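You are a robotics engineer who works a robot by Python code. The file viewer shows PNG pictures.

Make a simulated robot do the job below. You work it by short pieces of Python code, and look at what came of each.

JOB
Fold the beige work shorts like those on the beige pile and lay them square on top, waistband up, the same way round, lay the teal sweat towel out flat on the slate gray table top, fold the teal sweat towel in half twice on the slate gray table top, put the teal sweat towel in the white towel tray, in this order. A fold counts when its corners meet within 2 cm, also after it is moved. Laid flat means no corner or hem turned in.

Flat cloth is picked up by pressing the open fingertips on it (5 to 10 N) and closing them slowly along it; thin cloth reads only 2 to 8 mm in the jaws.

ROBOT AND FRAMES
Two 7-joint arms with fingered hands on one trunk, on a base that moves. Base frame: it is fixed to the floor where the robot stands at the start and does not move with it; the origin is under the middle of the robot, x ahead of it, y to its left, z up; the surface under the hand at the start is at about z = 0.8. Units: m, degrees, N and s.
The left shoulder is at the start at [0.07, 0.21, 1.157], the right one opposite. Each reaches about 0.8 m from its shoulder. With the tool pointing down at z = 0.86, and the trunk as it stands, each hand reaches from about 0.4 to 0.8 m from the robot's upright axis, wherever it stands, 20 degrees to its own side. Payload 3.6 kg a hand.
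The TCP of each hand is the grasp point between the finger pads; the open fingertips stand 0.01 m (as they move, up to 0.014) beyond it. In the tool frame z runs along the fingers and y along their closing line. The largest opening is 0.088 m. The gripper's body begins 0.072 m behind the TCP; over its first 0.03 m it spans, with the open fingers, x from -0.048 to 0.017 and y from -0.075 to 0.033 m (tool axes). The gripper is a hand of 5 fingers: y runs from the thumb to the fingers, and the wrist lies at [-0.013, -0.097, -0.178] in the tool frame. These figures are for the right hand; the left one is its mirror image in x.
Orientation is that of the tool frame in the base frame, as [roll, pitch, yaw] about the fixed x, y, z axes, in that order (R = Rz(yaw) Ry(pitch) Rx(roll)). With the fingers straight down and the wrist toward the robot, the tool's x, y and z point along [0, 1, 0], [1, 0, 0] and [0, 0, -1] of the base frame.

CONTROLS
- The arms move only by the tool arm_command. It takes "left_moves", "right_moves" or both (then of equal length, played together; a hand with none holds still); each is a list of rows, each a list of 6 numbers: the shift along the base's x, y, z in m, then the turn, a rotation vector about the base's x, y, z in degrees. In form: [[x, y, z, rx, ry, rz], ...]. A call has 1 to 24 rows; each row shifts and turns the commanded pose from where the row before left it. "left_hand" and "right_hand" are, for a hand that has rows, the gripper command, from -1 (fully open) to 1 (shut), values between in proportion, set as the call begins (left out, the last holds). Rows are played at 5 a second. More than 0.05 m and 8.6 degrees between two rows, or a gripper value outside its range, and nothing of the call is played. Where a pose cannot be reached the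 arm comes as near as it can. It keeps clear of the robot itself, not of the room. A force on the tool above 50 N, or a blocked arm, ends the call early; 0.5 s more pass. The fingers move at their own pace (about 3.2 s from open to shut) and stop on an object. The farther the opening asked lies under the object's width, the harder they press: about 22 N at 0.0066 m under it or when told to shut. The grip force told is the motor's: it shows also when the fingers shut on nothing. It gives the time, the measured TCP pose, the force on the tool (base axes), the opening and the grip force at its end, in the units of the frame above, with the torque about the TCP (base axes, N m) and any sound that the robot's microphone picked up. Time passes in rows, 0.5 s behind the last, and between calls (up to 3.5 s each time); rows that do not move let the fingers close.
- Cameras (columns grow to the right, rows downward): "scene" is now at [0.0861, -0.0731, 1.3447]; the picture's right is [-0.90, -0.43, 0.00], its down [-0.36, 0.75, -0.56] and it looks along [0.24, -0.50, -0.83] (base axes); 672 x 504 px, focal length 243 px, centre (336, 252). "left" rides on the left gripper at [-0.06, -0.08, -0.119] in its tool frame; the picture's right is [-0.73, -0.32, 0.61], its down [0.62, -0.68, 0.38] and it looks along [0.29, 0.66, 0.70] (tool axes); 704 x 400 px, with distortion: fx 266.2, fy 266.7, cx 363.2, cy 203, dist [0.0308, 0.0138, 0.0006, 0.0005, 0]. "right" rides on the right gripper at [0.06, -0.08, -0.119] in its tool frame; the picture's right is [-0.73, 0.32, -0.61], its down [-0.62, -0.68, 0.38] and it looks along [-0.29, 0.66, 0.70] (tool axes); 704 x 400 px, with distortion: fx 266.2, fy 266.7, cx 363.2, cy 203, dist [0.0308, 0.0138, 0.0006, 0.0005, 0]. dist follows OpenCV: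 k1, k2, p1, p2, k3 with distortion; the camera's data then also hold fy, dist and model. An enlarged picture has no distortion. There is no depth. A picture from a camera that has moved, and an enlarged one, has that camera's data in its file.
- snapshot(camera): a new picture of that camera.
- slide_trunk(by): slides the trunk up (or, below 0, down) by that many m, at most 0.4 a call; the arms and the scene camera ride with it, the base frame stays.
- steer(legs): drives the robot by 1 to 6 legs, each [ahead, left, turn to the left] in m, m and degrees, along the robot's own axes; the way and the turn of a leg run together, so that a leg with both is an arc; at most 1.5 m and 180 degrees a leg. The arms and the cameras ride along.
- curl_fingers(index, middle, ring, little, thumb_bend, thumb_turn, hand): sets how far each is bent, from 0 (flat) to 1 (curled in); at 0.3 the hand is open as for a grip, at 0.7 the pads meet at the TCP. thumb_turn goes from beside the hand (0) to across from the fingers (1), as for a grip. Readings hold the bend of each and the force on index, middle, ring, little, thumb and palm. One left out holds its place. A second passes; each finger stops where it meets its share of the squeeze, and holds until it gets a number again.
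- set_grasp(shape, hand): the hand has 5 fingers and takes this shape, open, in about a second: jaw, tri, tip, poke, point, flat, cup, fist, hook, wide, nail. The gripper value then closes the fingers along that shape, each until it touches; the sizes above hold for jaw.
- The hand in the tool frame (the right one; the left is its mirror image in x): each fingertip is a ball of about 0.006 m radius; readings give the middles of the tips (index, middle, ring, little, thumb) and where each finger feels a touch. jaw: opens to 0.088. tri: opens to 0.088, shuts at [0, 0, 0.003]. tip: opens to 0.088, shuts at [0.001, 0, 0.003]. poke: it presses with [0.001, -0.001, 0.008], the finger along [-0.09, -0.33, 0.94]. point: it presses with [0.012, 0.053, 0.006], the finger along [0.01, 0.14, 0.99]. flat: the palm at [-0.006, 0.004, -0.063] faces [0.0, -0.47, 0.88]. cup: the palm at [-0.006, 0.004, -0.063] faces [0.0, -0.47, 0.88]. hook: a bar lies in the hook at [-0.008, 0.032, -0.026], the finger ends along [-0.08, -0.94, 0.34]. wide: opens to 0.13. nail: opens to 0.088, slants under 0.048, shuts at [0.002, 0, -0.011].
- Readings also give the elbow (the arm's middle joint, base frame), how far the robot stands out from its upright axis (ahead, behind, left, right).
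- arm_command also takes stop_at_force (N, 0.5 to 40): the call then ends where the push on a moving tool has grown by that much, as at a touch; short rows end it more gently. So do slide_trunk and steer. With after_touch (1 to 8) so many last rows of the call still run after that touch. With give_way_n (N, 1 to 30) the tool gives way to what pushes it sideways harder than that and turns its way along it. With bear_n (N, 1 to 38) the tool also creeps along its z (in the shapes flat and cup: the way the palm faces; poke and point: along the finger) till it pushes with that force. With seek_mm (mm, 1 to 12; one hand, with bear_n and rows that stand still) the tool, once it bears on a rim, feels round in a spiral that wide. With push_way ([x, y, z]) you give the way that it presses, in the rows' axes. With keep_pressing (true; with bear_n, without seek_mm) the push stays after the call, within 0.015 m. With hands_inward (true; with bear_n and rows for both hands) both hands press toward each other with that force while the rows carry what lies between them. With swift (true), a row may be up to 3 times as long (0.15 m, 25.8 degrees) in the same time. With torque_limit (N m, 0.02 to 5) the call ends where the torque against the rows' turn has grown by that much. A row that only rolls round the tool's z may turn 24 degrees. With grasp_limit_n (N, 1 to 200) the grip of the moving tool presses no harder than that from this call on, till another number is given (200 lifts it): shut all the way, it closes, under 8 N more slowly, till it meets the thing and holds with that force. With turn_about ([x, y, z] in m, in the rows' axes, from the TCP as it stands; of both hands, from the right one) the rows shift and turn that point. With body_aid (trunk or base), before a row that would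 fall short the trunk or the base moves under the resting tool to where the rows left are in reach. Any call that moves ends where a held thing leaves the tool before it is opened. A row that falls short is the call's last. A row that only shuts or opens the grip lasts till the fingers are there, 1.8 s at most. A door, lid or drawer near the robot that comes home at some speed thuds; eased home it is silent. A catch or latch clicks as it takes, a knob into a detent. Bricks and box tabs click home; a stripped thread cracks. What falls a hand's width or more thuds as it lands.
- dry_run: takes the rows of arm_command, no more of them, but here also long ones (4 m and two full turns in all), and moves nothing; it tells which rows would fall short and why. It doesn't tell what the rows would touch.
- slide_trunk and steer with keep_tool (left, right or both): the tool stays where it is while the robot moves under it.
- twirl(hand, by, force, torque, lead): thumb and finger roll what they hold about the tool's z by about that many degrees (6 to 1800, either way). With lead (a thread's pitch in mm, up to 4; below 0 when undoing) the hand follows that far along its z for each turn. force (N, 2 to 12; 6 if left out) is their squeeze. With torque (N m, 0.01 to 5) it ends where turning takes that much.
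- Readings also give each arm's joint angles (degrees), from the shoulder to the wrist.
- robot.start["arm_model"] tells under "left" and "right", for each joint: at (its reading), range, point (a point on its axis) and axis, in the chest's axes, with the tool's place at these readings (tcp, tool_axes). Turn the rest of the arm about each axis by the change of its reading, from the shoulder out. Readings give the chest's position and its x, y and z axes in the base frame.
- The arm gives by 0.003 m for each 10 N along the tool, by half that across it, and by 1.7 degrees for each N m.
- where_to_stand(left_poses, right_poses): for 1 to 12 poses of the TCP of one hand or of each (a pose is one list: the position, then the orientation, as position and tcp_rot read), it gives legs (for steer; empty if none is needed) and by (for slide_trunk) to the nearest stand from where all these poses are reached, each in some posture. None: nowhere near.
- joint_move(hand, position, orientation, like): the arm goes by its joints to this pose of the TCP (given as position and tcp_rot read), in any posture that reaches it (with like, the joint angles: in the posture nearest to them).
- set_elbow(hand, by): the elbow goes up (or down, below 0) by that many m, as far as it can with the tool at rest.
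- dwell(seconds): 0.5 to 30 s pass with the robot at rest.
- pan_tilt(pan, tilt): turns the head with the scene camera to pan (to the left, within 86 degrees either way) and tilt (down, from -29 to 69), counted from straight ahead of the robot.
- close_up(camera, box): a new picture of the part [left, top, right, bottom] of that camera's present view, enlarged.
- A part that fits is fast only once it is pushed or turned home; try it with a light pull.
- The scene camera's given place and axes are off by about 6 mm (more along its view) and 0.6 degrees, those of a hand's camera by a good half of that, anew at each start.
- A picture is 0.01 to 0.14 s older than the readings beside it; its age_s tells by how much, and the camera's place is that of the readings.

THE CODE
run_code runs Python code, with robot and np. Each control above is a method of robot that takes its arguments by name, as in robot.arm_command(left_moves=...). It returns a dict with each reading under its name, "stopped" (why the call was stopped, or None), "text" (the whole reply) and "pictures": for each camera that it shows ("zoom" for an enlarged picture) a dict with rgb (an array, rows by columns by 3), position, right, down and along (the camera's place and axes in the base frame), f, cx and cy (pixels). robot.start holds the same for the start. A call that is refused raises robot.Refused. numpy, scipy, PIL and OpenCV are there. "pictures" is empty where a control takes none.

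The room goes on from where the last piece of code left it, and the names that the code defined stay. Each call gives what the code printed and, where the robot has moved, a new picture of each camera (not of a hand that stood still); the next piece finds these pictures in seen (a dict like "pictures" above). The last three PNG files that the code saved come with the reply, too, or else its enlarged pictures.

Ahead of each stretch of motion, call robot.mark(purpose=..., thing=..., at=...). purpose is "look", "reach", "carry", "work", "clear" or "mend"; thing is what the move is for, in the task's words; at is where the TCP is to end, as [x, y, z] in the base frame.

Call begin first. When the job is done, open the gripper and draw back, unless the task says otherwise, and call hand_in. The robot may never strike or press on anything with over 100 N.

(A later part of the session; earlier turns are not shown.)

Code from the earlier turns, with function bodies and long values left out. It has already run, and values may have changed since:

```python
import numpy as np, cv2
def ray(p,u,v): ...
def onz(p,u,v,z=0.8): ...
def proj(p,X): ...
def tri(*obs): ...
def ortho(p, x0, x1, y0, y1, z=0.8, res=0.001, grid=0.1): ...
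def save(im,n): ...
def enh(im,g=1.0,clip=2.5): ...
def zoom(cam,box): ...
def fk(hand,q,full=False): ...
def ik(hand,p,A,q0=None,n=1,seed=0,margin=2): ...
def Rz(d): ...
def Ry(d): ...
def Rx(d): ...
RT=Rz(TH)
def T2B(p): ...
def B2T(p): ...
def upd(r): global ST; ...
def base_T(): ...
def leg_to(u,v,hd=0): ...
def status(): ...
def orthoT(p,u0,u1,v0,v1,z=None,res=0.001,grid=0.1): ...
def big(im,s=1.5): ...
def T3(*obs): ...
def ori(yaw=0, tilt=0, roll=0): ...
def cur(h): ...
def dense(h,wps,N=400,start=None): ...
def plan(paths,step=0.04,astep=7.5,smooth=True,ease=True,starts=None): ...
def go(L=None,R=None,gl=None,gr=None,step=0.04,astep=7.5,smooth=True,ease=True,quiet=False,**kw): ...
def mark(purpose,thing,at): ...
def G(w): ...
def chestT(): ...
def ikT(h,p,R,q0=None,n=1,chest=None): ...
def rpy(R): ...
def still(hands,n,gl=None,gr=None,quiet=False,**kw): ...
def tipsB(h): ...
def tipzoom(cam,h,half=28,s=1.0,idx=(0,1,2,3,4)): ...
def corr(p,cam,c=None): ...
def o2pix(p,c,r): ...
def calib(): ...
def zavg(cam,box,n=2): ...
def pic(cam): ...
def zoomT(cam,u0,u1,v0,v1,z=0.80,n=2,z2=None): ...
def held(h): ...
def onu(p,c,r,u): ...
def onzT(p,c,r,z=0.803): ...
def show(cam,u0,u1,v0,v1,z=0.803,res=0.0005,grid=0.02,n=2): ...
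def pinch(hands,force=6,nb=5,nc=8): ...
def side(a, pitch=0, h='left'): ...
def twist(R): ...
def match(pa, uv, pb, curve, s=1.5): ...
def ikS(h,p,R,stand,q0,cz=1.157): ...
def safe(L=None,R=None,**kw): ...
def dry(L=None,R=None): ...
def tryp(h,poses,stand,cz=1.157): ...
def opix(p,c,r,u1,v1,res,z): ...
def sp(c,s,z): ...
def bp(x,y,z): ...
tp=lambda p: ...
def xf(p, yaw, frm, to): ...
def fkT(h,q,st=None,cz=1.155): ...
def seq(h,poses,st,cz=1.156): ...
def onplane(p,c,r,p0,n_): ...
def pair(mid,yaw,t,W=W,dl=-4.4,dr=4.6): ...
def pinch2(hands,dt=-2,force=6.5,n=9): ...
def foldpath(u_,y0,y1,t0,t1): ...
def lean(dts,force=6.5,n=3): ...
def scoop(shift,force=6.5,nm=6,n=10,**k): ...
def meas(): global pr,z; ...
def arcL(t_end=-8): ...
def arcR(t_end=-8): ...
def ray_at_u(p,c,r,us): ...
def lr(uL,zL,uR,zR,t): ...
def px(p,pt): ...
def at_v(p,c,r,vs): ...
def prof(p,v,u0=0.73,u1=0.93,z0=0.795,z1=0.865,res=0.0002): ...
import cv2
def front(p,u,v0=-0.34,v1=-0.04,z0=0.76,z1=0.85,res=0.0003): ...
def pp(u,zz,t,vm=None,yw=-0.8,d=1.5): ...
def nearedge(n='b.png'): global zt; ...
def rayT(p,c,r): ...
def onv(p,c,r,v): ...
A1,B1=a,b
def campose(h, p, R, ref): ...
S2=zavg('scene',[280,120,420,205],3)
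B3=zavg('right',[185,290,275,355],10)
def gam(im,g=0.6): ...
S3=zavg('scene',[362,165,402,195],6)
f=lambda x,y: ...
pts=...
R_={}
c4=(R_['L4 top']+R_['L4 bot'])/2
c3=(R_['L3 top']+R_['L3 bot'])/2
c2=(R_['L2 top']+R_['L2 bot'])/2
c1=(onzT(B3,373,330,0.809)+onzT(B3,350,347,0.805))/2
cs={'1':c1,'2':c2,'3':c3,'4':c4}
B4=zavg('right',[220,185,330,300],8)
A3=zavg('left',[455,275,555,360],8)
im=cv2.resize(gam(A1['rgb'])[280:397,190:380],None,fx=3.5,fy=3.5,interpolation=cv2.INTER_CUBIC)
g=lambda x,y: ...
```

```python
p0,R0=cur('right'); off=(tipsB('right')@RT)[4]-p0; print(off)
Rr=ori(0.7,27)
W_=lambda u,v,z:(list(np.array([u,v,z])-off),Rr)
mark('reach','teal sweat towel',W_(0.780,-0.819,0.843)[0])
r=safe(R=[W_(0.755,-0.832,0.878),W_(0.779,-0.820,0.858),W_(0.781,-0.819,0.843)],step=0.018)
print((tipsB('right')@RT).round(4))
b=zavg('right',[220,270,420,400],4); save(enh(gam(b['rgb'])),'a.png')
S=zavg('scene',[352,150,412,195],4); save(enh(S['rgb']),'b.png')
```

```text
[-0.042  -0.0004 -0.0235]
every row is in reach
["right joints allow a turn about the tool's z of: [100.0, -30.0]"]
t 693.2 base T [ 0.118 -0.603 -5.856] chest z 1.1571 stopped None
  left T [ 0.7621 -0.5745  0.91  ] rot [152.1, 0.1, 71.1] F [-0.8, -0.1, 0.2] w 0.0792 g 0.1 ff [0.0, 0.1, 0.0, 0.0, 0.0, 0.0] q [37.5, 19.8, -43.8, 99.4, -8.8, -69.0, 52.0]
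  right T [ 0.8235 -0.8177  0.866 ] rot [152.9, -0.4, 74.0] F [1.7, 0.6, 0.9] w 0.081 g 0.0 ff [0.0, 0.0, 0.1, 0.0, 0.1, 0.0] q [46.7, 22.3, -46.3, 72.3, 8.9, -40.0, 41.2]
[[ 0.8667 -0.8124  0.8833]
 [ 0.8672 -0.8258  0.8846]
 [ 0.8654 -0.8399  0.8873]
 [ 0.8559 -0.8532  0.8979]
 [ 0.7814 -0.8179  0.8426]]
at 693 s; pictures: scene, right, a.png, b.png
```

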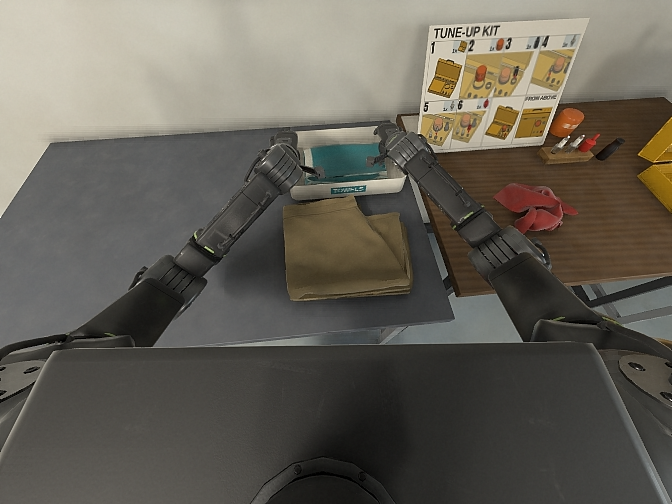

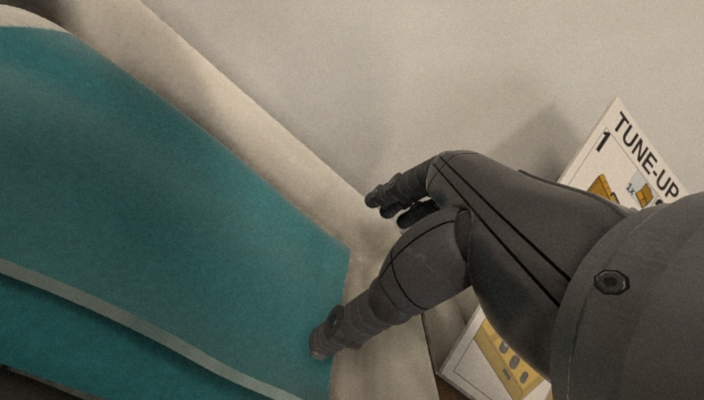

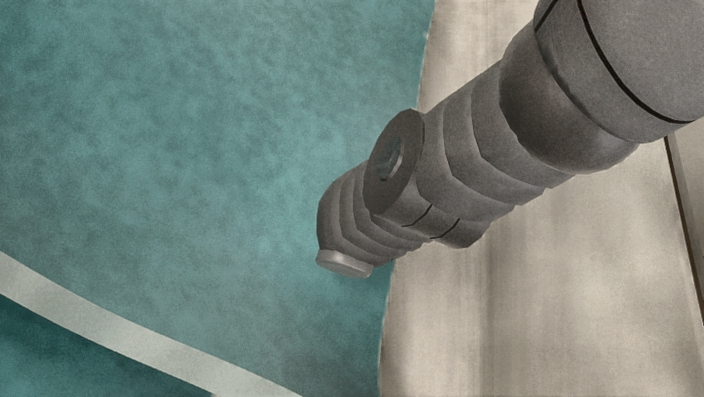

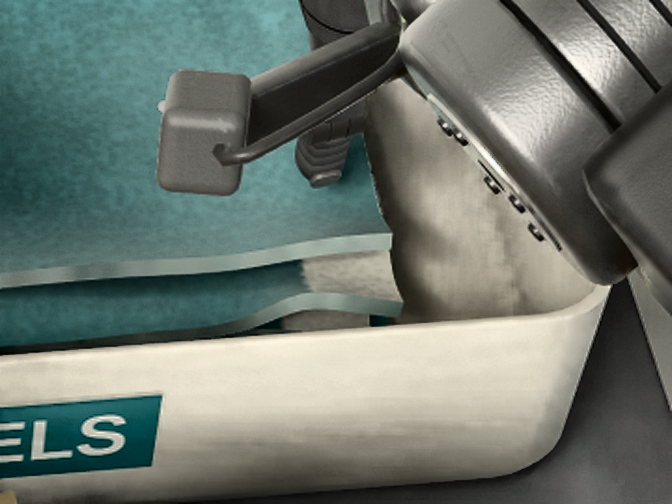

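```python
S0=S
mark('work','teal sweat towel',W_(0.772,-0.818,0.8315)[0])
r=safe(R=[W_(0.7805,-0.818,0.8345),W_(0.776,-0.818,0.8325),W_(0.772,-0.818,0.8315)],step=0.004)
print((tipsB('right')@RT)[4].round(4))
b=zavg('right',[220,270,420,400],4); save(enh(gam(b['rgb'])),'a.png')
S=zavg('scene',[352,150,412,195],4); save(enh(S['rgb']),'b.png')
```

```text
every row is in reach
["right joints allow a turn about the tool's z of: [100.0, -30.0]"]
t 694.8 base T [ 0.118 -0.603 -5.856] chest z 1.1571 stopped None
  left T [ 0.7621 -0.5745  0.9101] rot [152.1, 0.1, 71.1] F [-0.7, -0.1, -0.2] w 0.0792 g 0.0 ff [0.0, 0.1, 0.0, 0.1, 0.0, 0.1] q [37.5, 19.8, -43.8, 99.3, -8.7, -69.0, 52.0]
  right T [ 0.8138 -0.8186  0.8551] rot [153.0, 0.2, 73.9] F [1.6, 0.7, 0.6] w 0.081 g 0.1 ff [0.0, 0.0, 0.0, 0.0, 0.1, 0.0] q [44.5, 22.9, -46.0, 74.2, 7.0, -40.2, 42.0]
[ 0.7717 -0.8189  0.8317]
at 695 s; pictures: scene, right, a.png, b.png
```

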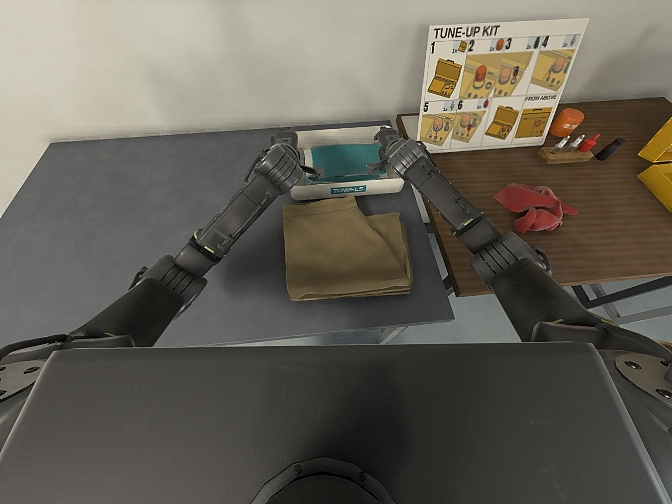

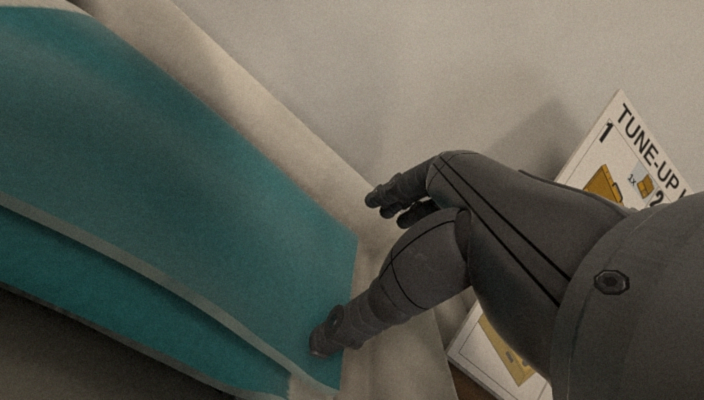

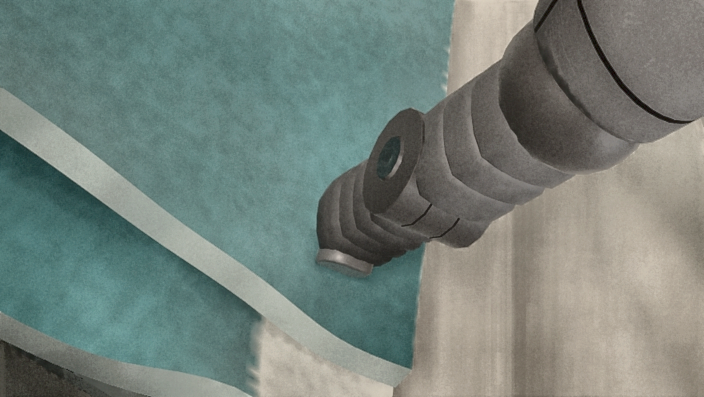

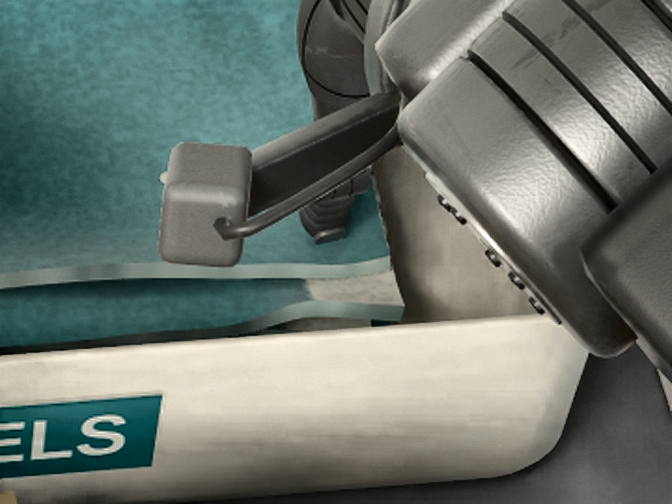

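```python
print('L4',T3((b,411,372),(S,390,257)),T3((b,394,387),(S,390,272)))
print('before',T3((B3,524,128),(S0,392,234)),T3((B3,496,163),(S0,391,250)))
print('L3 stripe',T3((b,250,390),(S,312,302)))
print('far', T3((pic('right'),358,238),(B4,446,125)))
```

```text
L4 (array([ 0.7585, -0.8351,  0.8261]), array([0.0006, 0.0006])) (array([ 0.7592, -0.8365,  0.8202]), array([0.0009, 0.0009]))
before (array([ 0.7668, -0.8368,  0.8256]), array([0.0005, 0.0005])) (array([ 0.7631, -0.8362,  0.8234]), array([0.0004, 0.0004]))
L3 stripe (array([ 0.7496, -0.8132,  0.8209]), array([0.0005, 0.0005]))
far (array([ 0.8809, -0.8361,  0.8323]), array([0.0017, 0.0017]))
at 695 s; pictures: none, as the robot has not moved
```

```python
mark('work','teal sweat towel',W_(0.766,-0.818,0.831)[0])
r=safe(R=[W_(0.766,-0.8183,0.831)],step=0.003)
print((tipsB('right')@RT)[4].round(4))
b=zavg('right',[220,270,420,400],4); save(enh(gam(b['rgb'])),'a.png')
S=zavg('scene',[352,150,412,195],4); save(enh(S['rgb']),'b.png')
```

```text
every row is in reach
["right joints allow a turn about the tool's z of: [110.0, -30.0]"]
t 695.5 base T [ 0.118 -0.603 -5.856] chest z 1.1571 stopped None
  left T [ 0.762  -0.5745  0.9101] rot [152.1, 0.1, 71.1] F [-0.8, -0.1, 0.1] w 0.0792 g 0.0 ff [0.0, 0.0, 0.0, 0.0, 0.1, 0.1] q [37.5, 19.8, -43.8, 99.3, -8.7, -69.0, 52.0]
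  right T [ 0.8082 -0.8175  0.8546] rot [153.0, 0.2, 73.9] F [2.0, 0.5, 0.9] w 0.081 g 0.0 ff [0.1, 0.0, 0.0, 0.1, 0.0, 0.0] q [43.5, 23.4, -45.7, 76.0, 6.4, -40.9, 42.4]
[ 0.7661 -0.8179  0.8312]
at 695 s; pictures: scene, right, a.png, b.png
```

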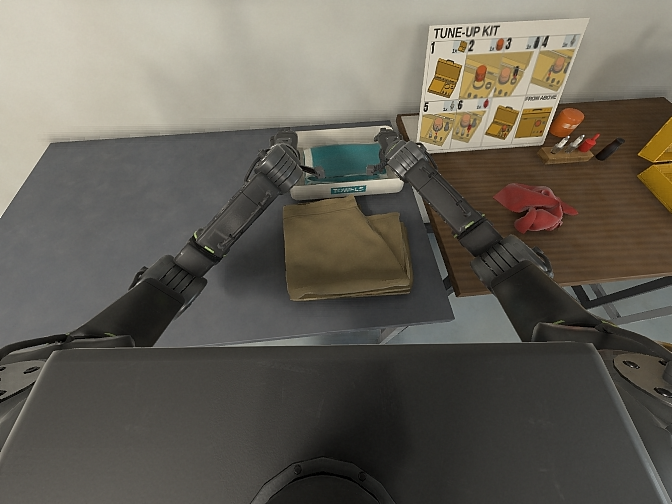

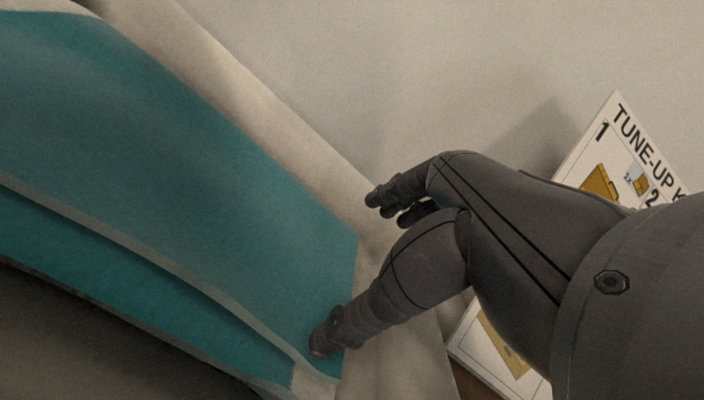

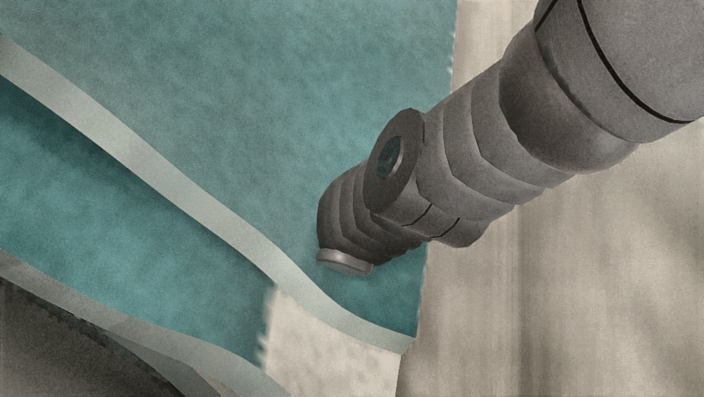

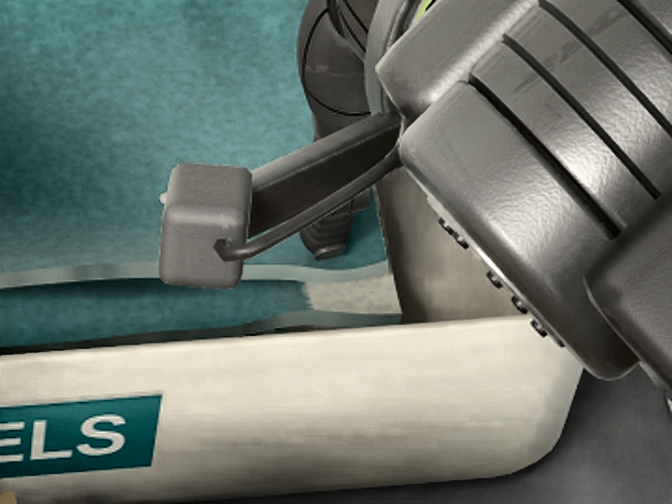

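```python
mark('clear','teal sweat towel',[0.776,-0.825,0.89])
r=safe(R=[W_(0.766,-0.8183,0.848),([0.776,-0.825,0.892],ori(0.7,27))],step=0.014)
B5=zavg('right',[220,310,340,400],8); save(enh(gam(B5['rgb'])),'a.png')
S5=zavg('scene',[362,165,402,195],6); save(enh(S5['rgb']),'b.png')
```

```text
every row is in reach
["right joints allow a turn about the tool's z of: [70.0, -40.0]"]
t 696.8 base T [ 0.118 -0.603 -5.856] chest z 1.1559 stopped None
  left T [ 0.762  -0.5747  0.9101] rot [152.1, 0.1, 71.1] F [-0.6, -0.1, 0.0] w 0.0792 g 0.1 ff [0.1, 0.1, 0.0, 0.1, 0.0, 0.0] q [37.6, 19.8, -43.7, 99.4, -8.6, -69.1, 51.9]
  right T [ 0.7757 -0.8252  0.8917] rot [153.0, -0.4, 74.0] F [1.6, 0.9, 0.9] w 0.081 g 0.1 ff [0.1, 0.1, 0.0, 0.0, 0.1, 0.1] q [42.1, 30.3, -45.1, 90.0, 9.8, -49.1, 43.8]
at 697 s; pictures: scene, right, a.png, b.png
```

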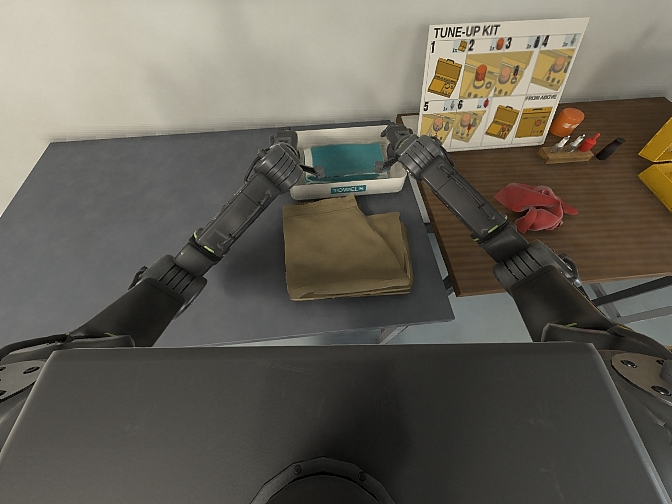

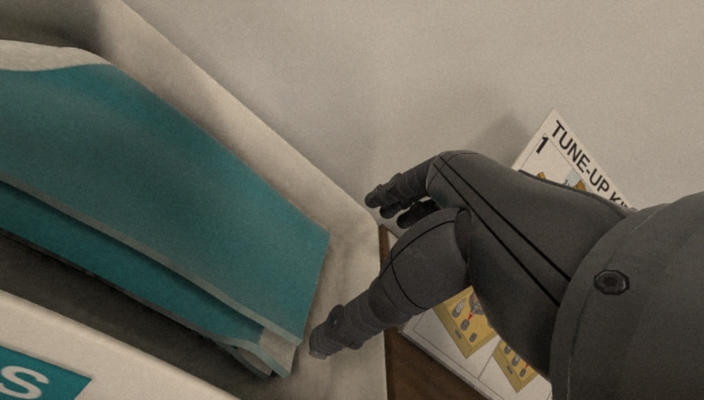

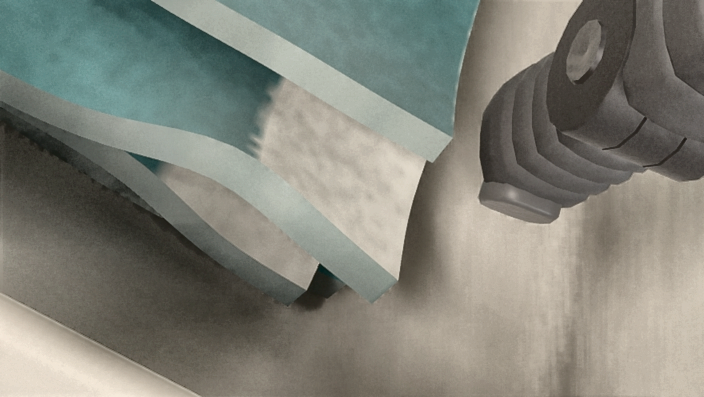

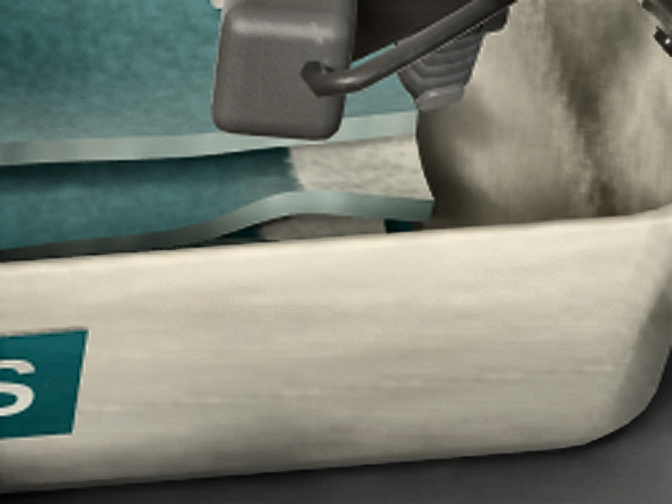

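```python
mark('clear','teal sweat towel',[0.745,-0.875,0.925])
r=safe(L=[([0.745,-0.555,0.93],ori(-2.3,33))],R=[([0.745,-0.875,0.925],ori(0.7,29))],step=0.025)
pr=pic('right'); c=np.array(px(pr,[0.75,-0.828,0.818])); print(c)
B6=zavg('right',[c[0]-45,c[1]-32,c[0]+45,c[1]+32],10); save(enh(gam(B6['rgb'])),'a.png')
S6=zavg('scene',[362,165,402,195],6); save(enh(S6['rgb']),'b.png')
```

```text
every row is in reach
["left joints allow a turn about the tool's z of: [250.0, -40.0]", "right joints allow a turn about the tool's z of: [70.0, -40.0]"]
t 698.2 base T [ 0.118 -0.603 -5.856] chest z 1.1559 stopped None
  left T [ 0.7448 -0.5547  0.9302] rot [146.9, 0.0, 71.0] F [-0.5, -0.3, 0.0] w 0.0792 g 0.0 ff [0.0, 0.0, 0.1, 0.1, 0.0, 0.1] q [33.9, 24.2, -42.5, 107.8, -12.1, -68.8, 53.2]
  right T [ 0.7448 -0.8746  0.9253] rot [151.0, 0.3, 74.1] F [1.7, 0.9, 0.5] w 0.081 g 0.0 ff [0.0, 0.0, 0.0, 0.0, 0.0, 0.0] q [39.1, 40.8, -41.1, 100.5, 15.1, -49.6, 42.8]
[199.6355 308.4745]
at 698 s; pictures: scene, right, left, a.png, b.png
```

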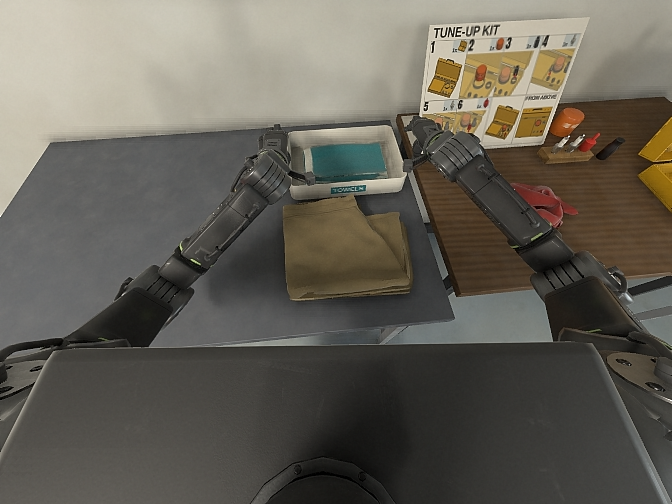

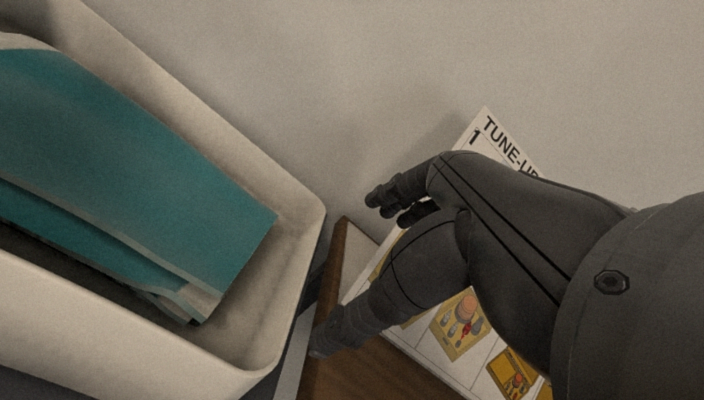

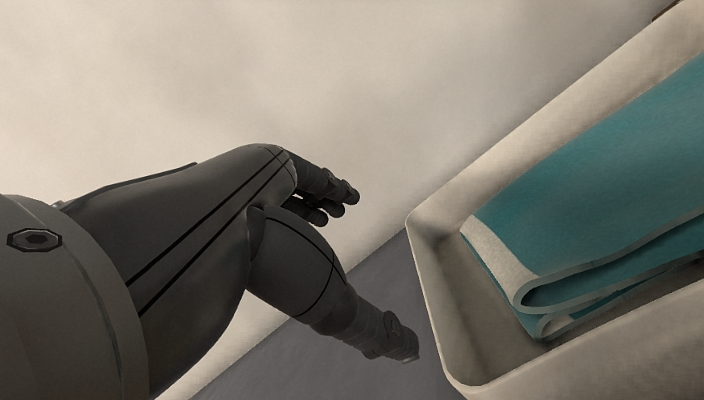

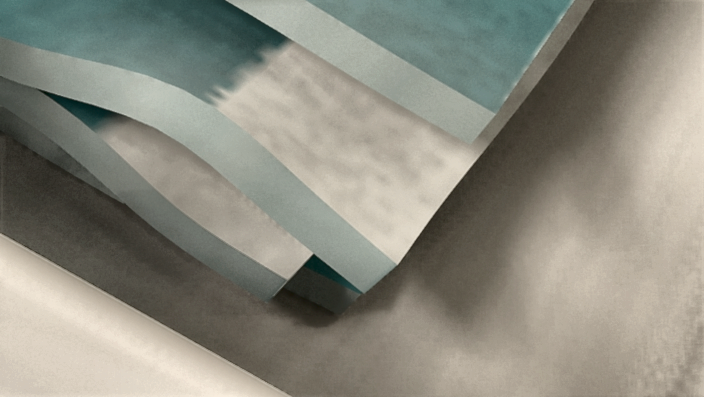

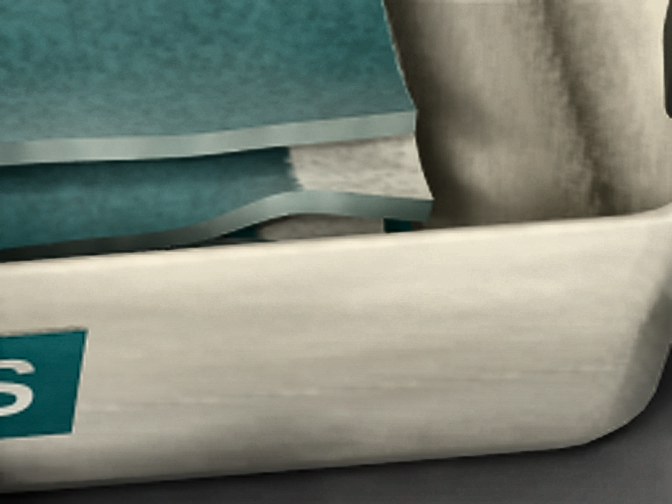

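```python
pts={'L4 top':((453,137),(497,113)),'L4 bot':((433,163),(473,145)),'L3 top':((398,281),(395,267)),'L3 bot':((372,303),(362,294)),'L2 top':((307,288),(288,280)),'L2 bot':((291,304),(269,301)),'L1 bot':((326,298),(339,315))}
R2={}
for k,(p5,p6) in pts.items():
    X,e=T3((B5,*p5),(B6,*p6)); R2[k]=X; print(k,X,e)
print('scene',T3((B6,497,113),(S6,416,111)),T3((B6,473,145),(S6,415,134)),T3((B6,395,267),(S6,433,201)),T3((B6,362,294),(S6,428,220)))
cs={'1':R2['L1 bot']+[0,0,0.0023]}
for i in '234': cs[i]=(R2['L%s top'%i]+R2['L%s bot'%i])/2
for i in cs:
    for j in cs:
        if i<j: d=cs[j]-cs[i]; print(i,j,np.round(d,4),'flat',round(np.linalg.norm(d[:2]),4),'3d',round(np.linalg.norm(d),4))
Sx=zavg('scene',[265,115,435,310],3); save(Sx['rgb'],'a.png')
```

```text
L4 top [ 0.7595 -0.8345  0.8317] [0. 0.]
L4 bot [ 0.7582 -0.8348  0.8274] [0. 0.]
L3 top [ 0.7434 -0.8354  0.8249] [0.0002 0.0002]
L3 bot [ 0.742  -0.8347  0.821 ] [0.0002 0.0002]
L2 top [ 0.7439 -0.8284  0.8149] [0.0001 0.0001]
L2 bot [ 0.7433 -0.8284  0.8117] [0.0001 0.0001]
L1 bot [ 0.7506 -0.8359  0.8047] [0. 0.]
scene (array([ 0.7601, -0.8348,  0.8302]), array([0.0007, 0.0007])) (array([ 0.759 , -0.8352,  0.8255]), array([0.0007, 0.0007])) (array([ 0.7441, -0.8358,  0.8231]), array([0.0004, 0.0004])) (array([ 0.7416, -0.8348,  0.8208]), array([0.0003, 0.0003]))
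1 2 [-0.007   0.0075  0.0063] flat 0.0103 3d 0.012
1 3 [-0.0079  0.0008  0.016 ] flat 0.0079 3d 0.0178
1 4 [0.0082 0.0012 0.0226] flat 0.0083 3d 0.024
2 3 [-0.0009 -0.0067  0.0097] flat 0.0067 3d 0.0118
2 4 [ 0.0152 -0.0062  0.0163] flat 0.0165 3d 0.0231
3 4 [0.0162 0.0004 0.0066] flat 0.0162 3d 0.0175
at 698 s; pictures: a.png
```

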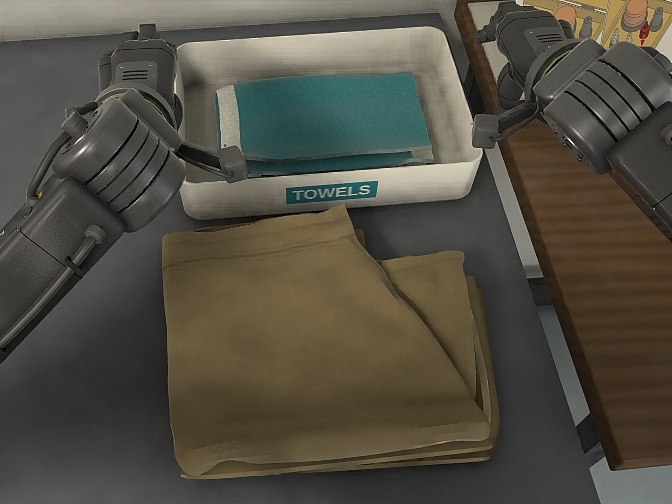

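```python
mark('clear','teal sweat towel',[0.62,-0.88,1.04])
r=safe(L=[([0.72,-0.52,0.98],ori(-4,44)),([0.66,-0.45,1.04],ori(-6,54))],R=[([0.70,-0.88,0.98],ori(-2,40)),([0.62,-0.88,1.04],ori(-6,52))],step=0.035,gl=-1,gr=-1)
Sx=zavg('scene',[265,115,435,310],3); save(Sx['rgb'],'a.png')
Sy=zavg('scene',[272,185,425,310],4); save(enh(Sy['rgb']),'b.png')
```

```text
every row is in reach
["left joints allow a turn about the tool's z of: [60.0, -60.0]", "right joints allow a turn about the tool's z of: [60.0, -60.0]"]
t 700.1 base T [ 0.118 -0.603 -5.856] chest z 1.1555 stopped None
  left T [ 0.6604 -0.4503  1.0398] rot [126.1, 0.2, 67.0] F [-1.6, -0.8, 0.3] w 0.0803 g 0.2 ff [0.0, 0.1, 0.0, 0.1, 0.1, 0.0] q [16.4, 51.6, -27.8, 138.6, -17.7, -59.3, 64.7]
  right T [ 0.6204 -0.8799  1.0399] rot [128.2, -0.2, 67.3] F [2.1, 0.4, 1.1] w 0.0844 g 0.0 ff [0.0, 0.1, 0.0, 0.0, 0.0, 0.0] q [16.6, 52.9, -25.6, 138.0, -13.0, -59.5, 63.2]
at 704 s; pictures: scene, right, left, a.png, b.png
```

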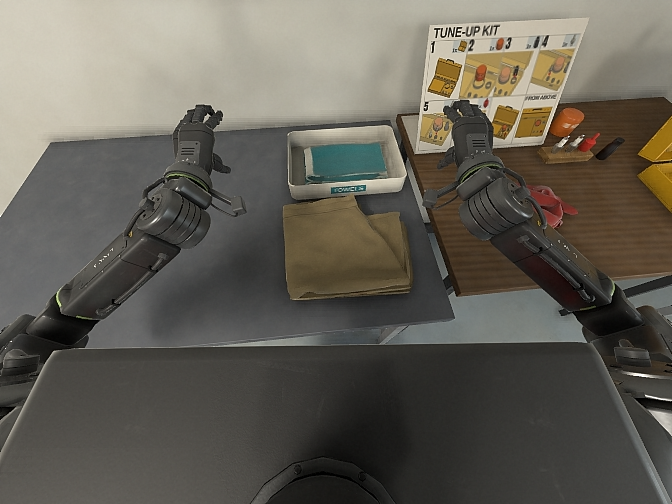

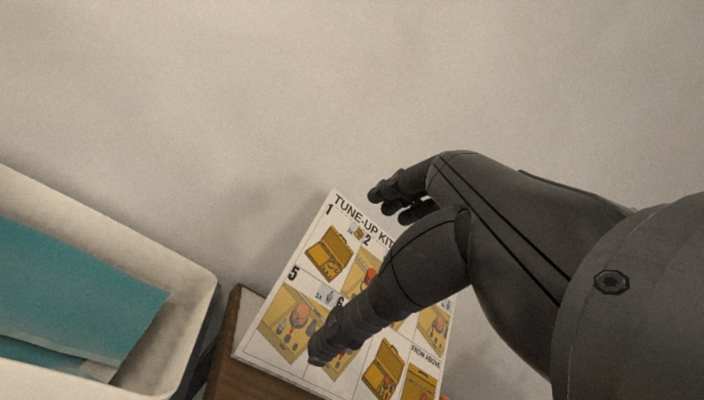

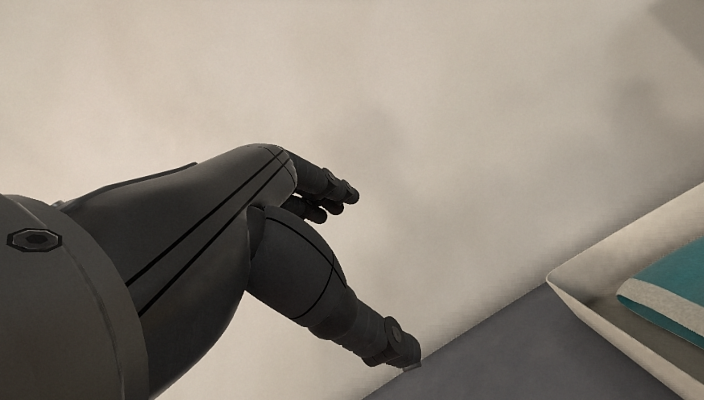

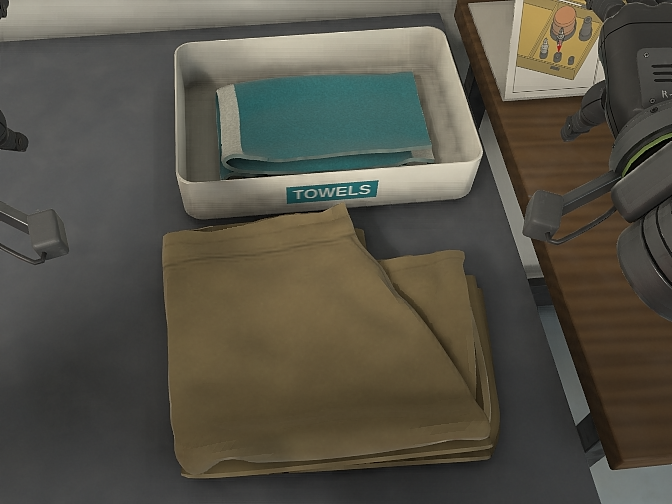

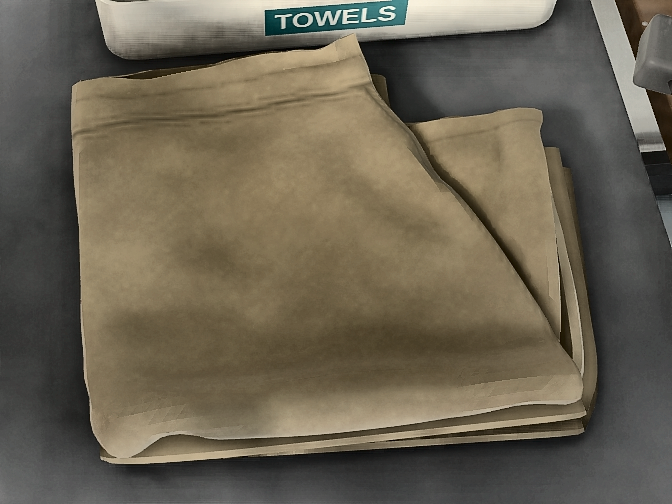

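Request:
hand_in()

```text
Handed in.
```

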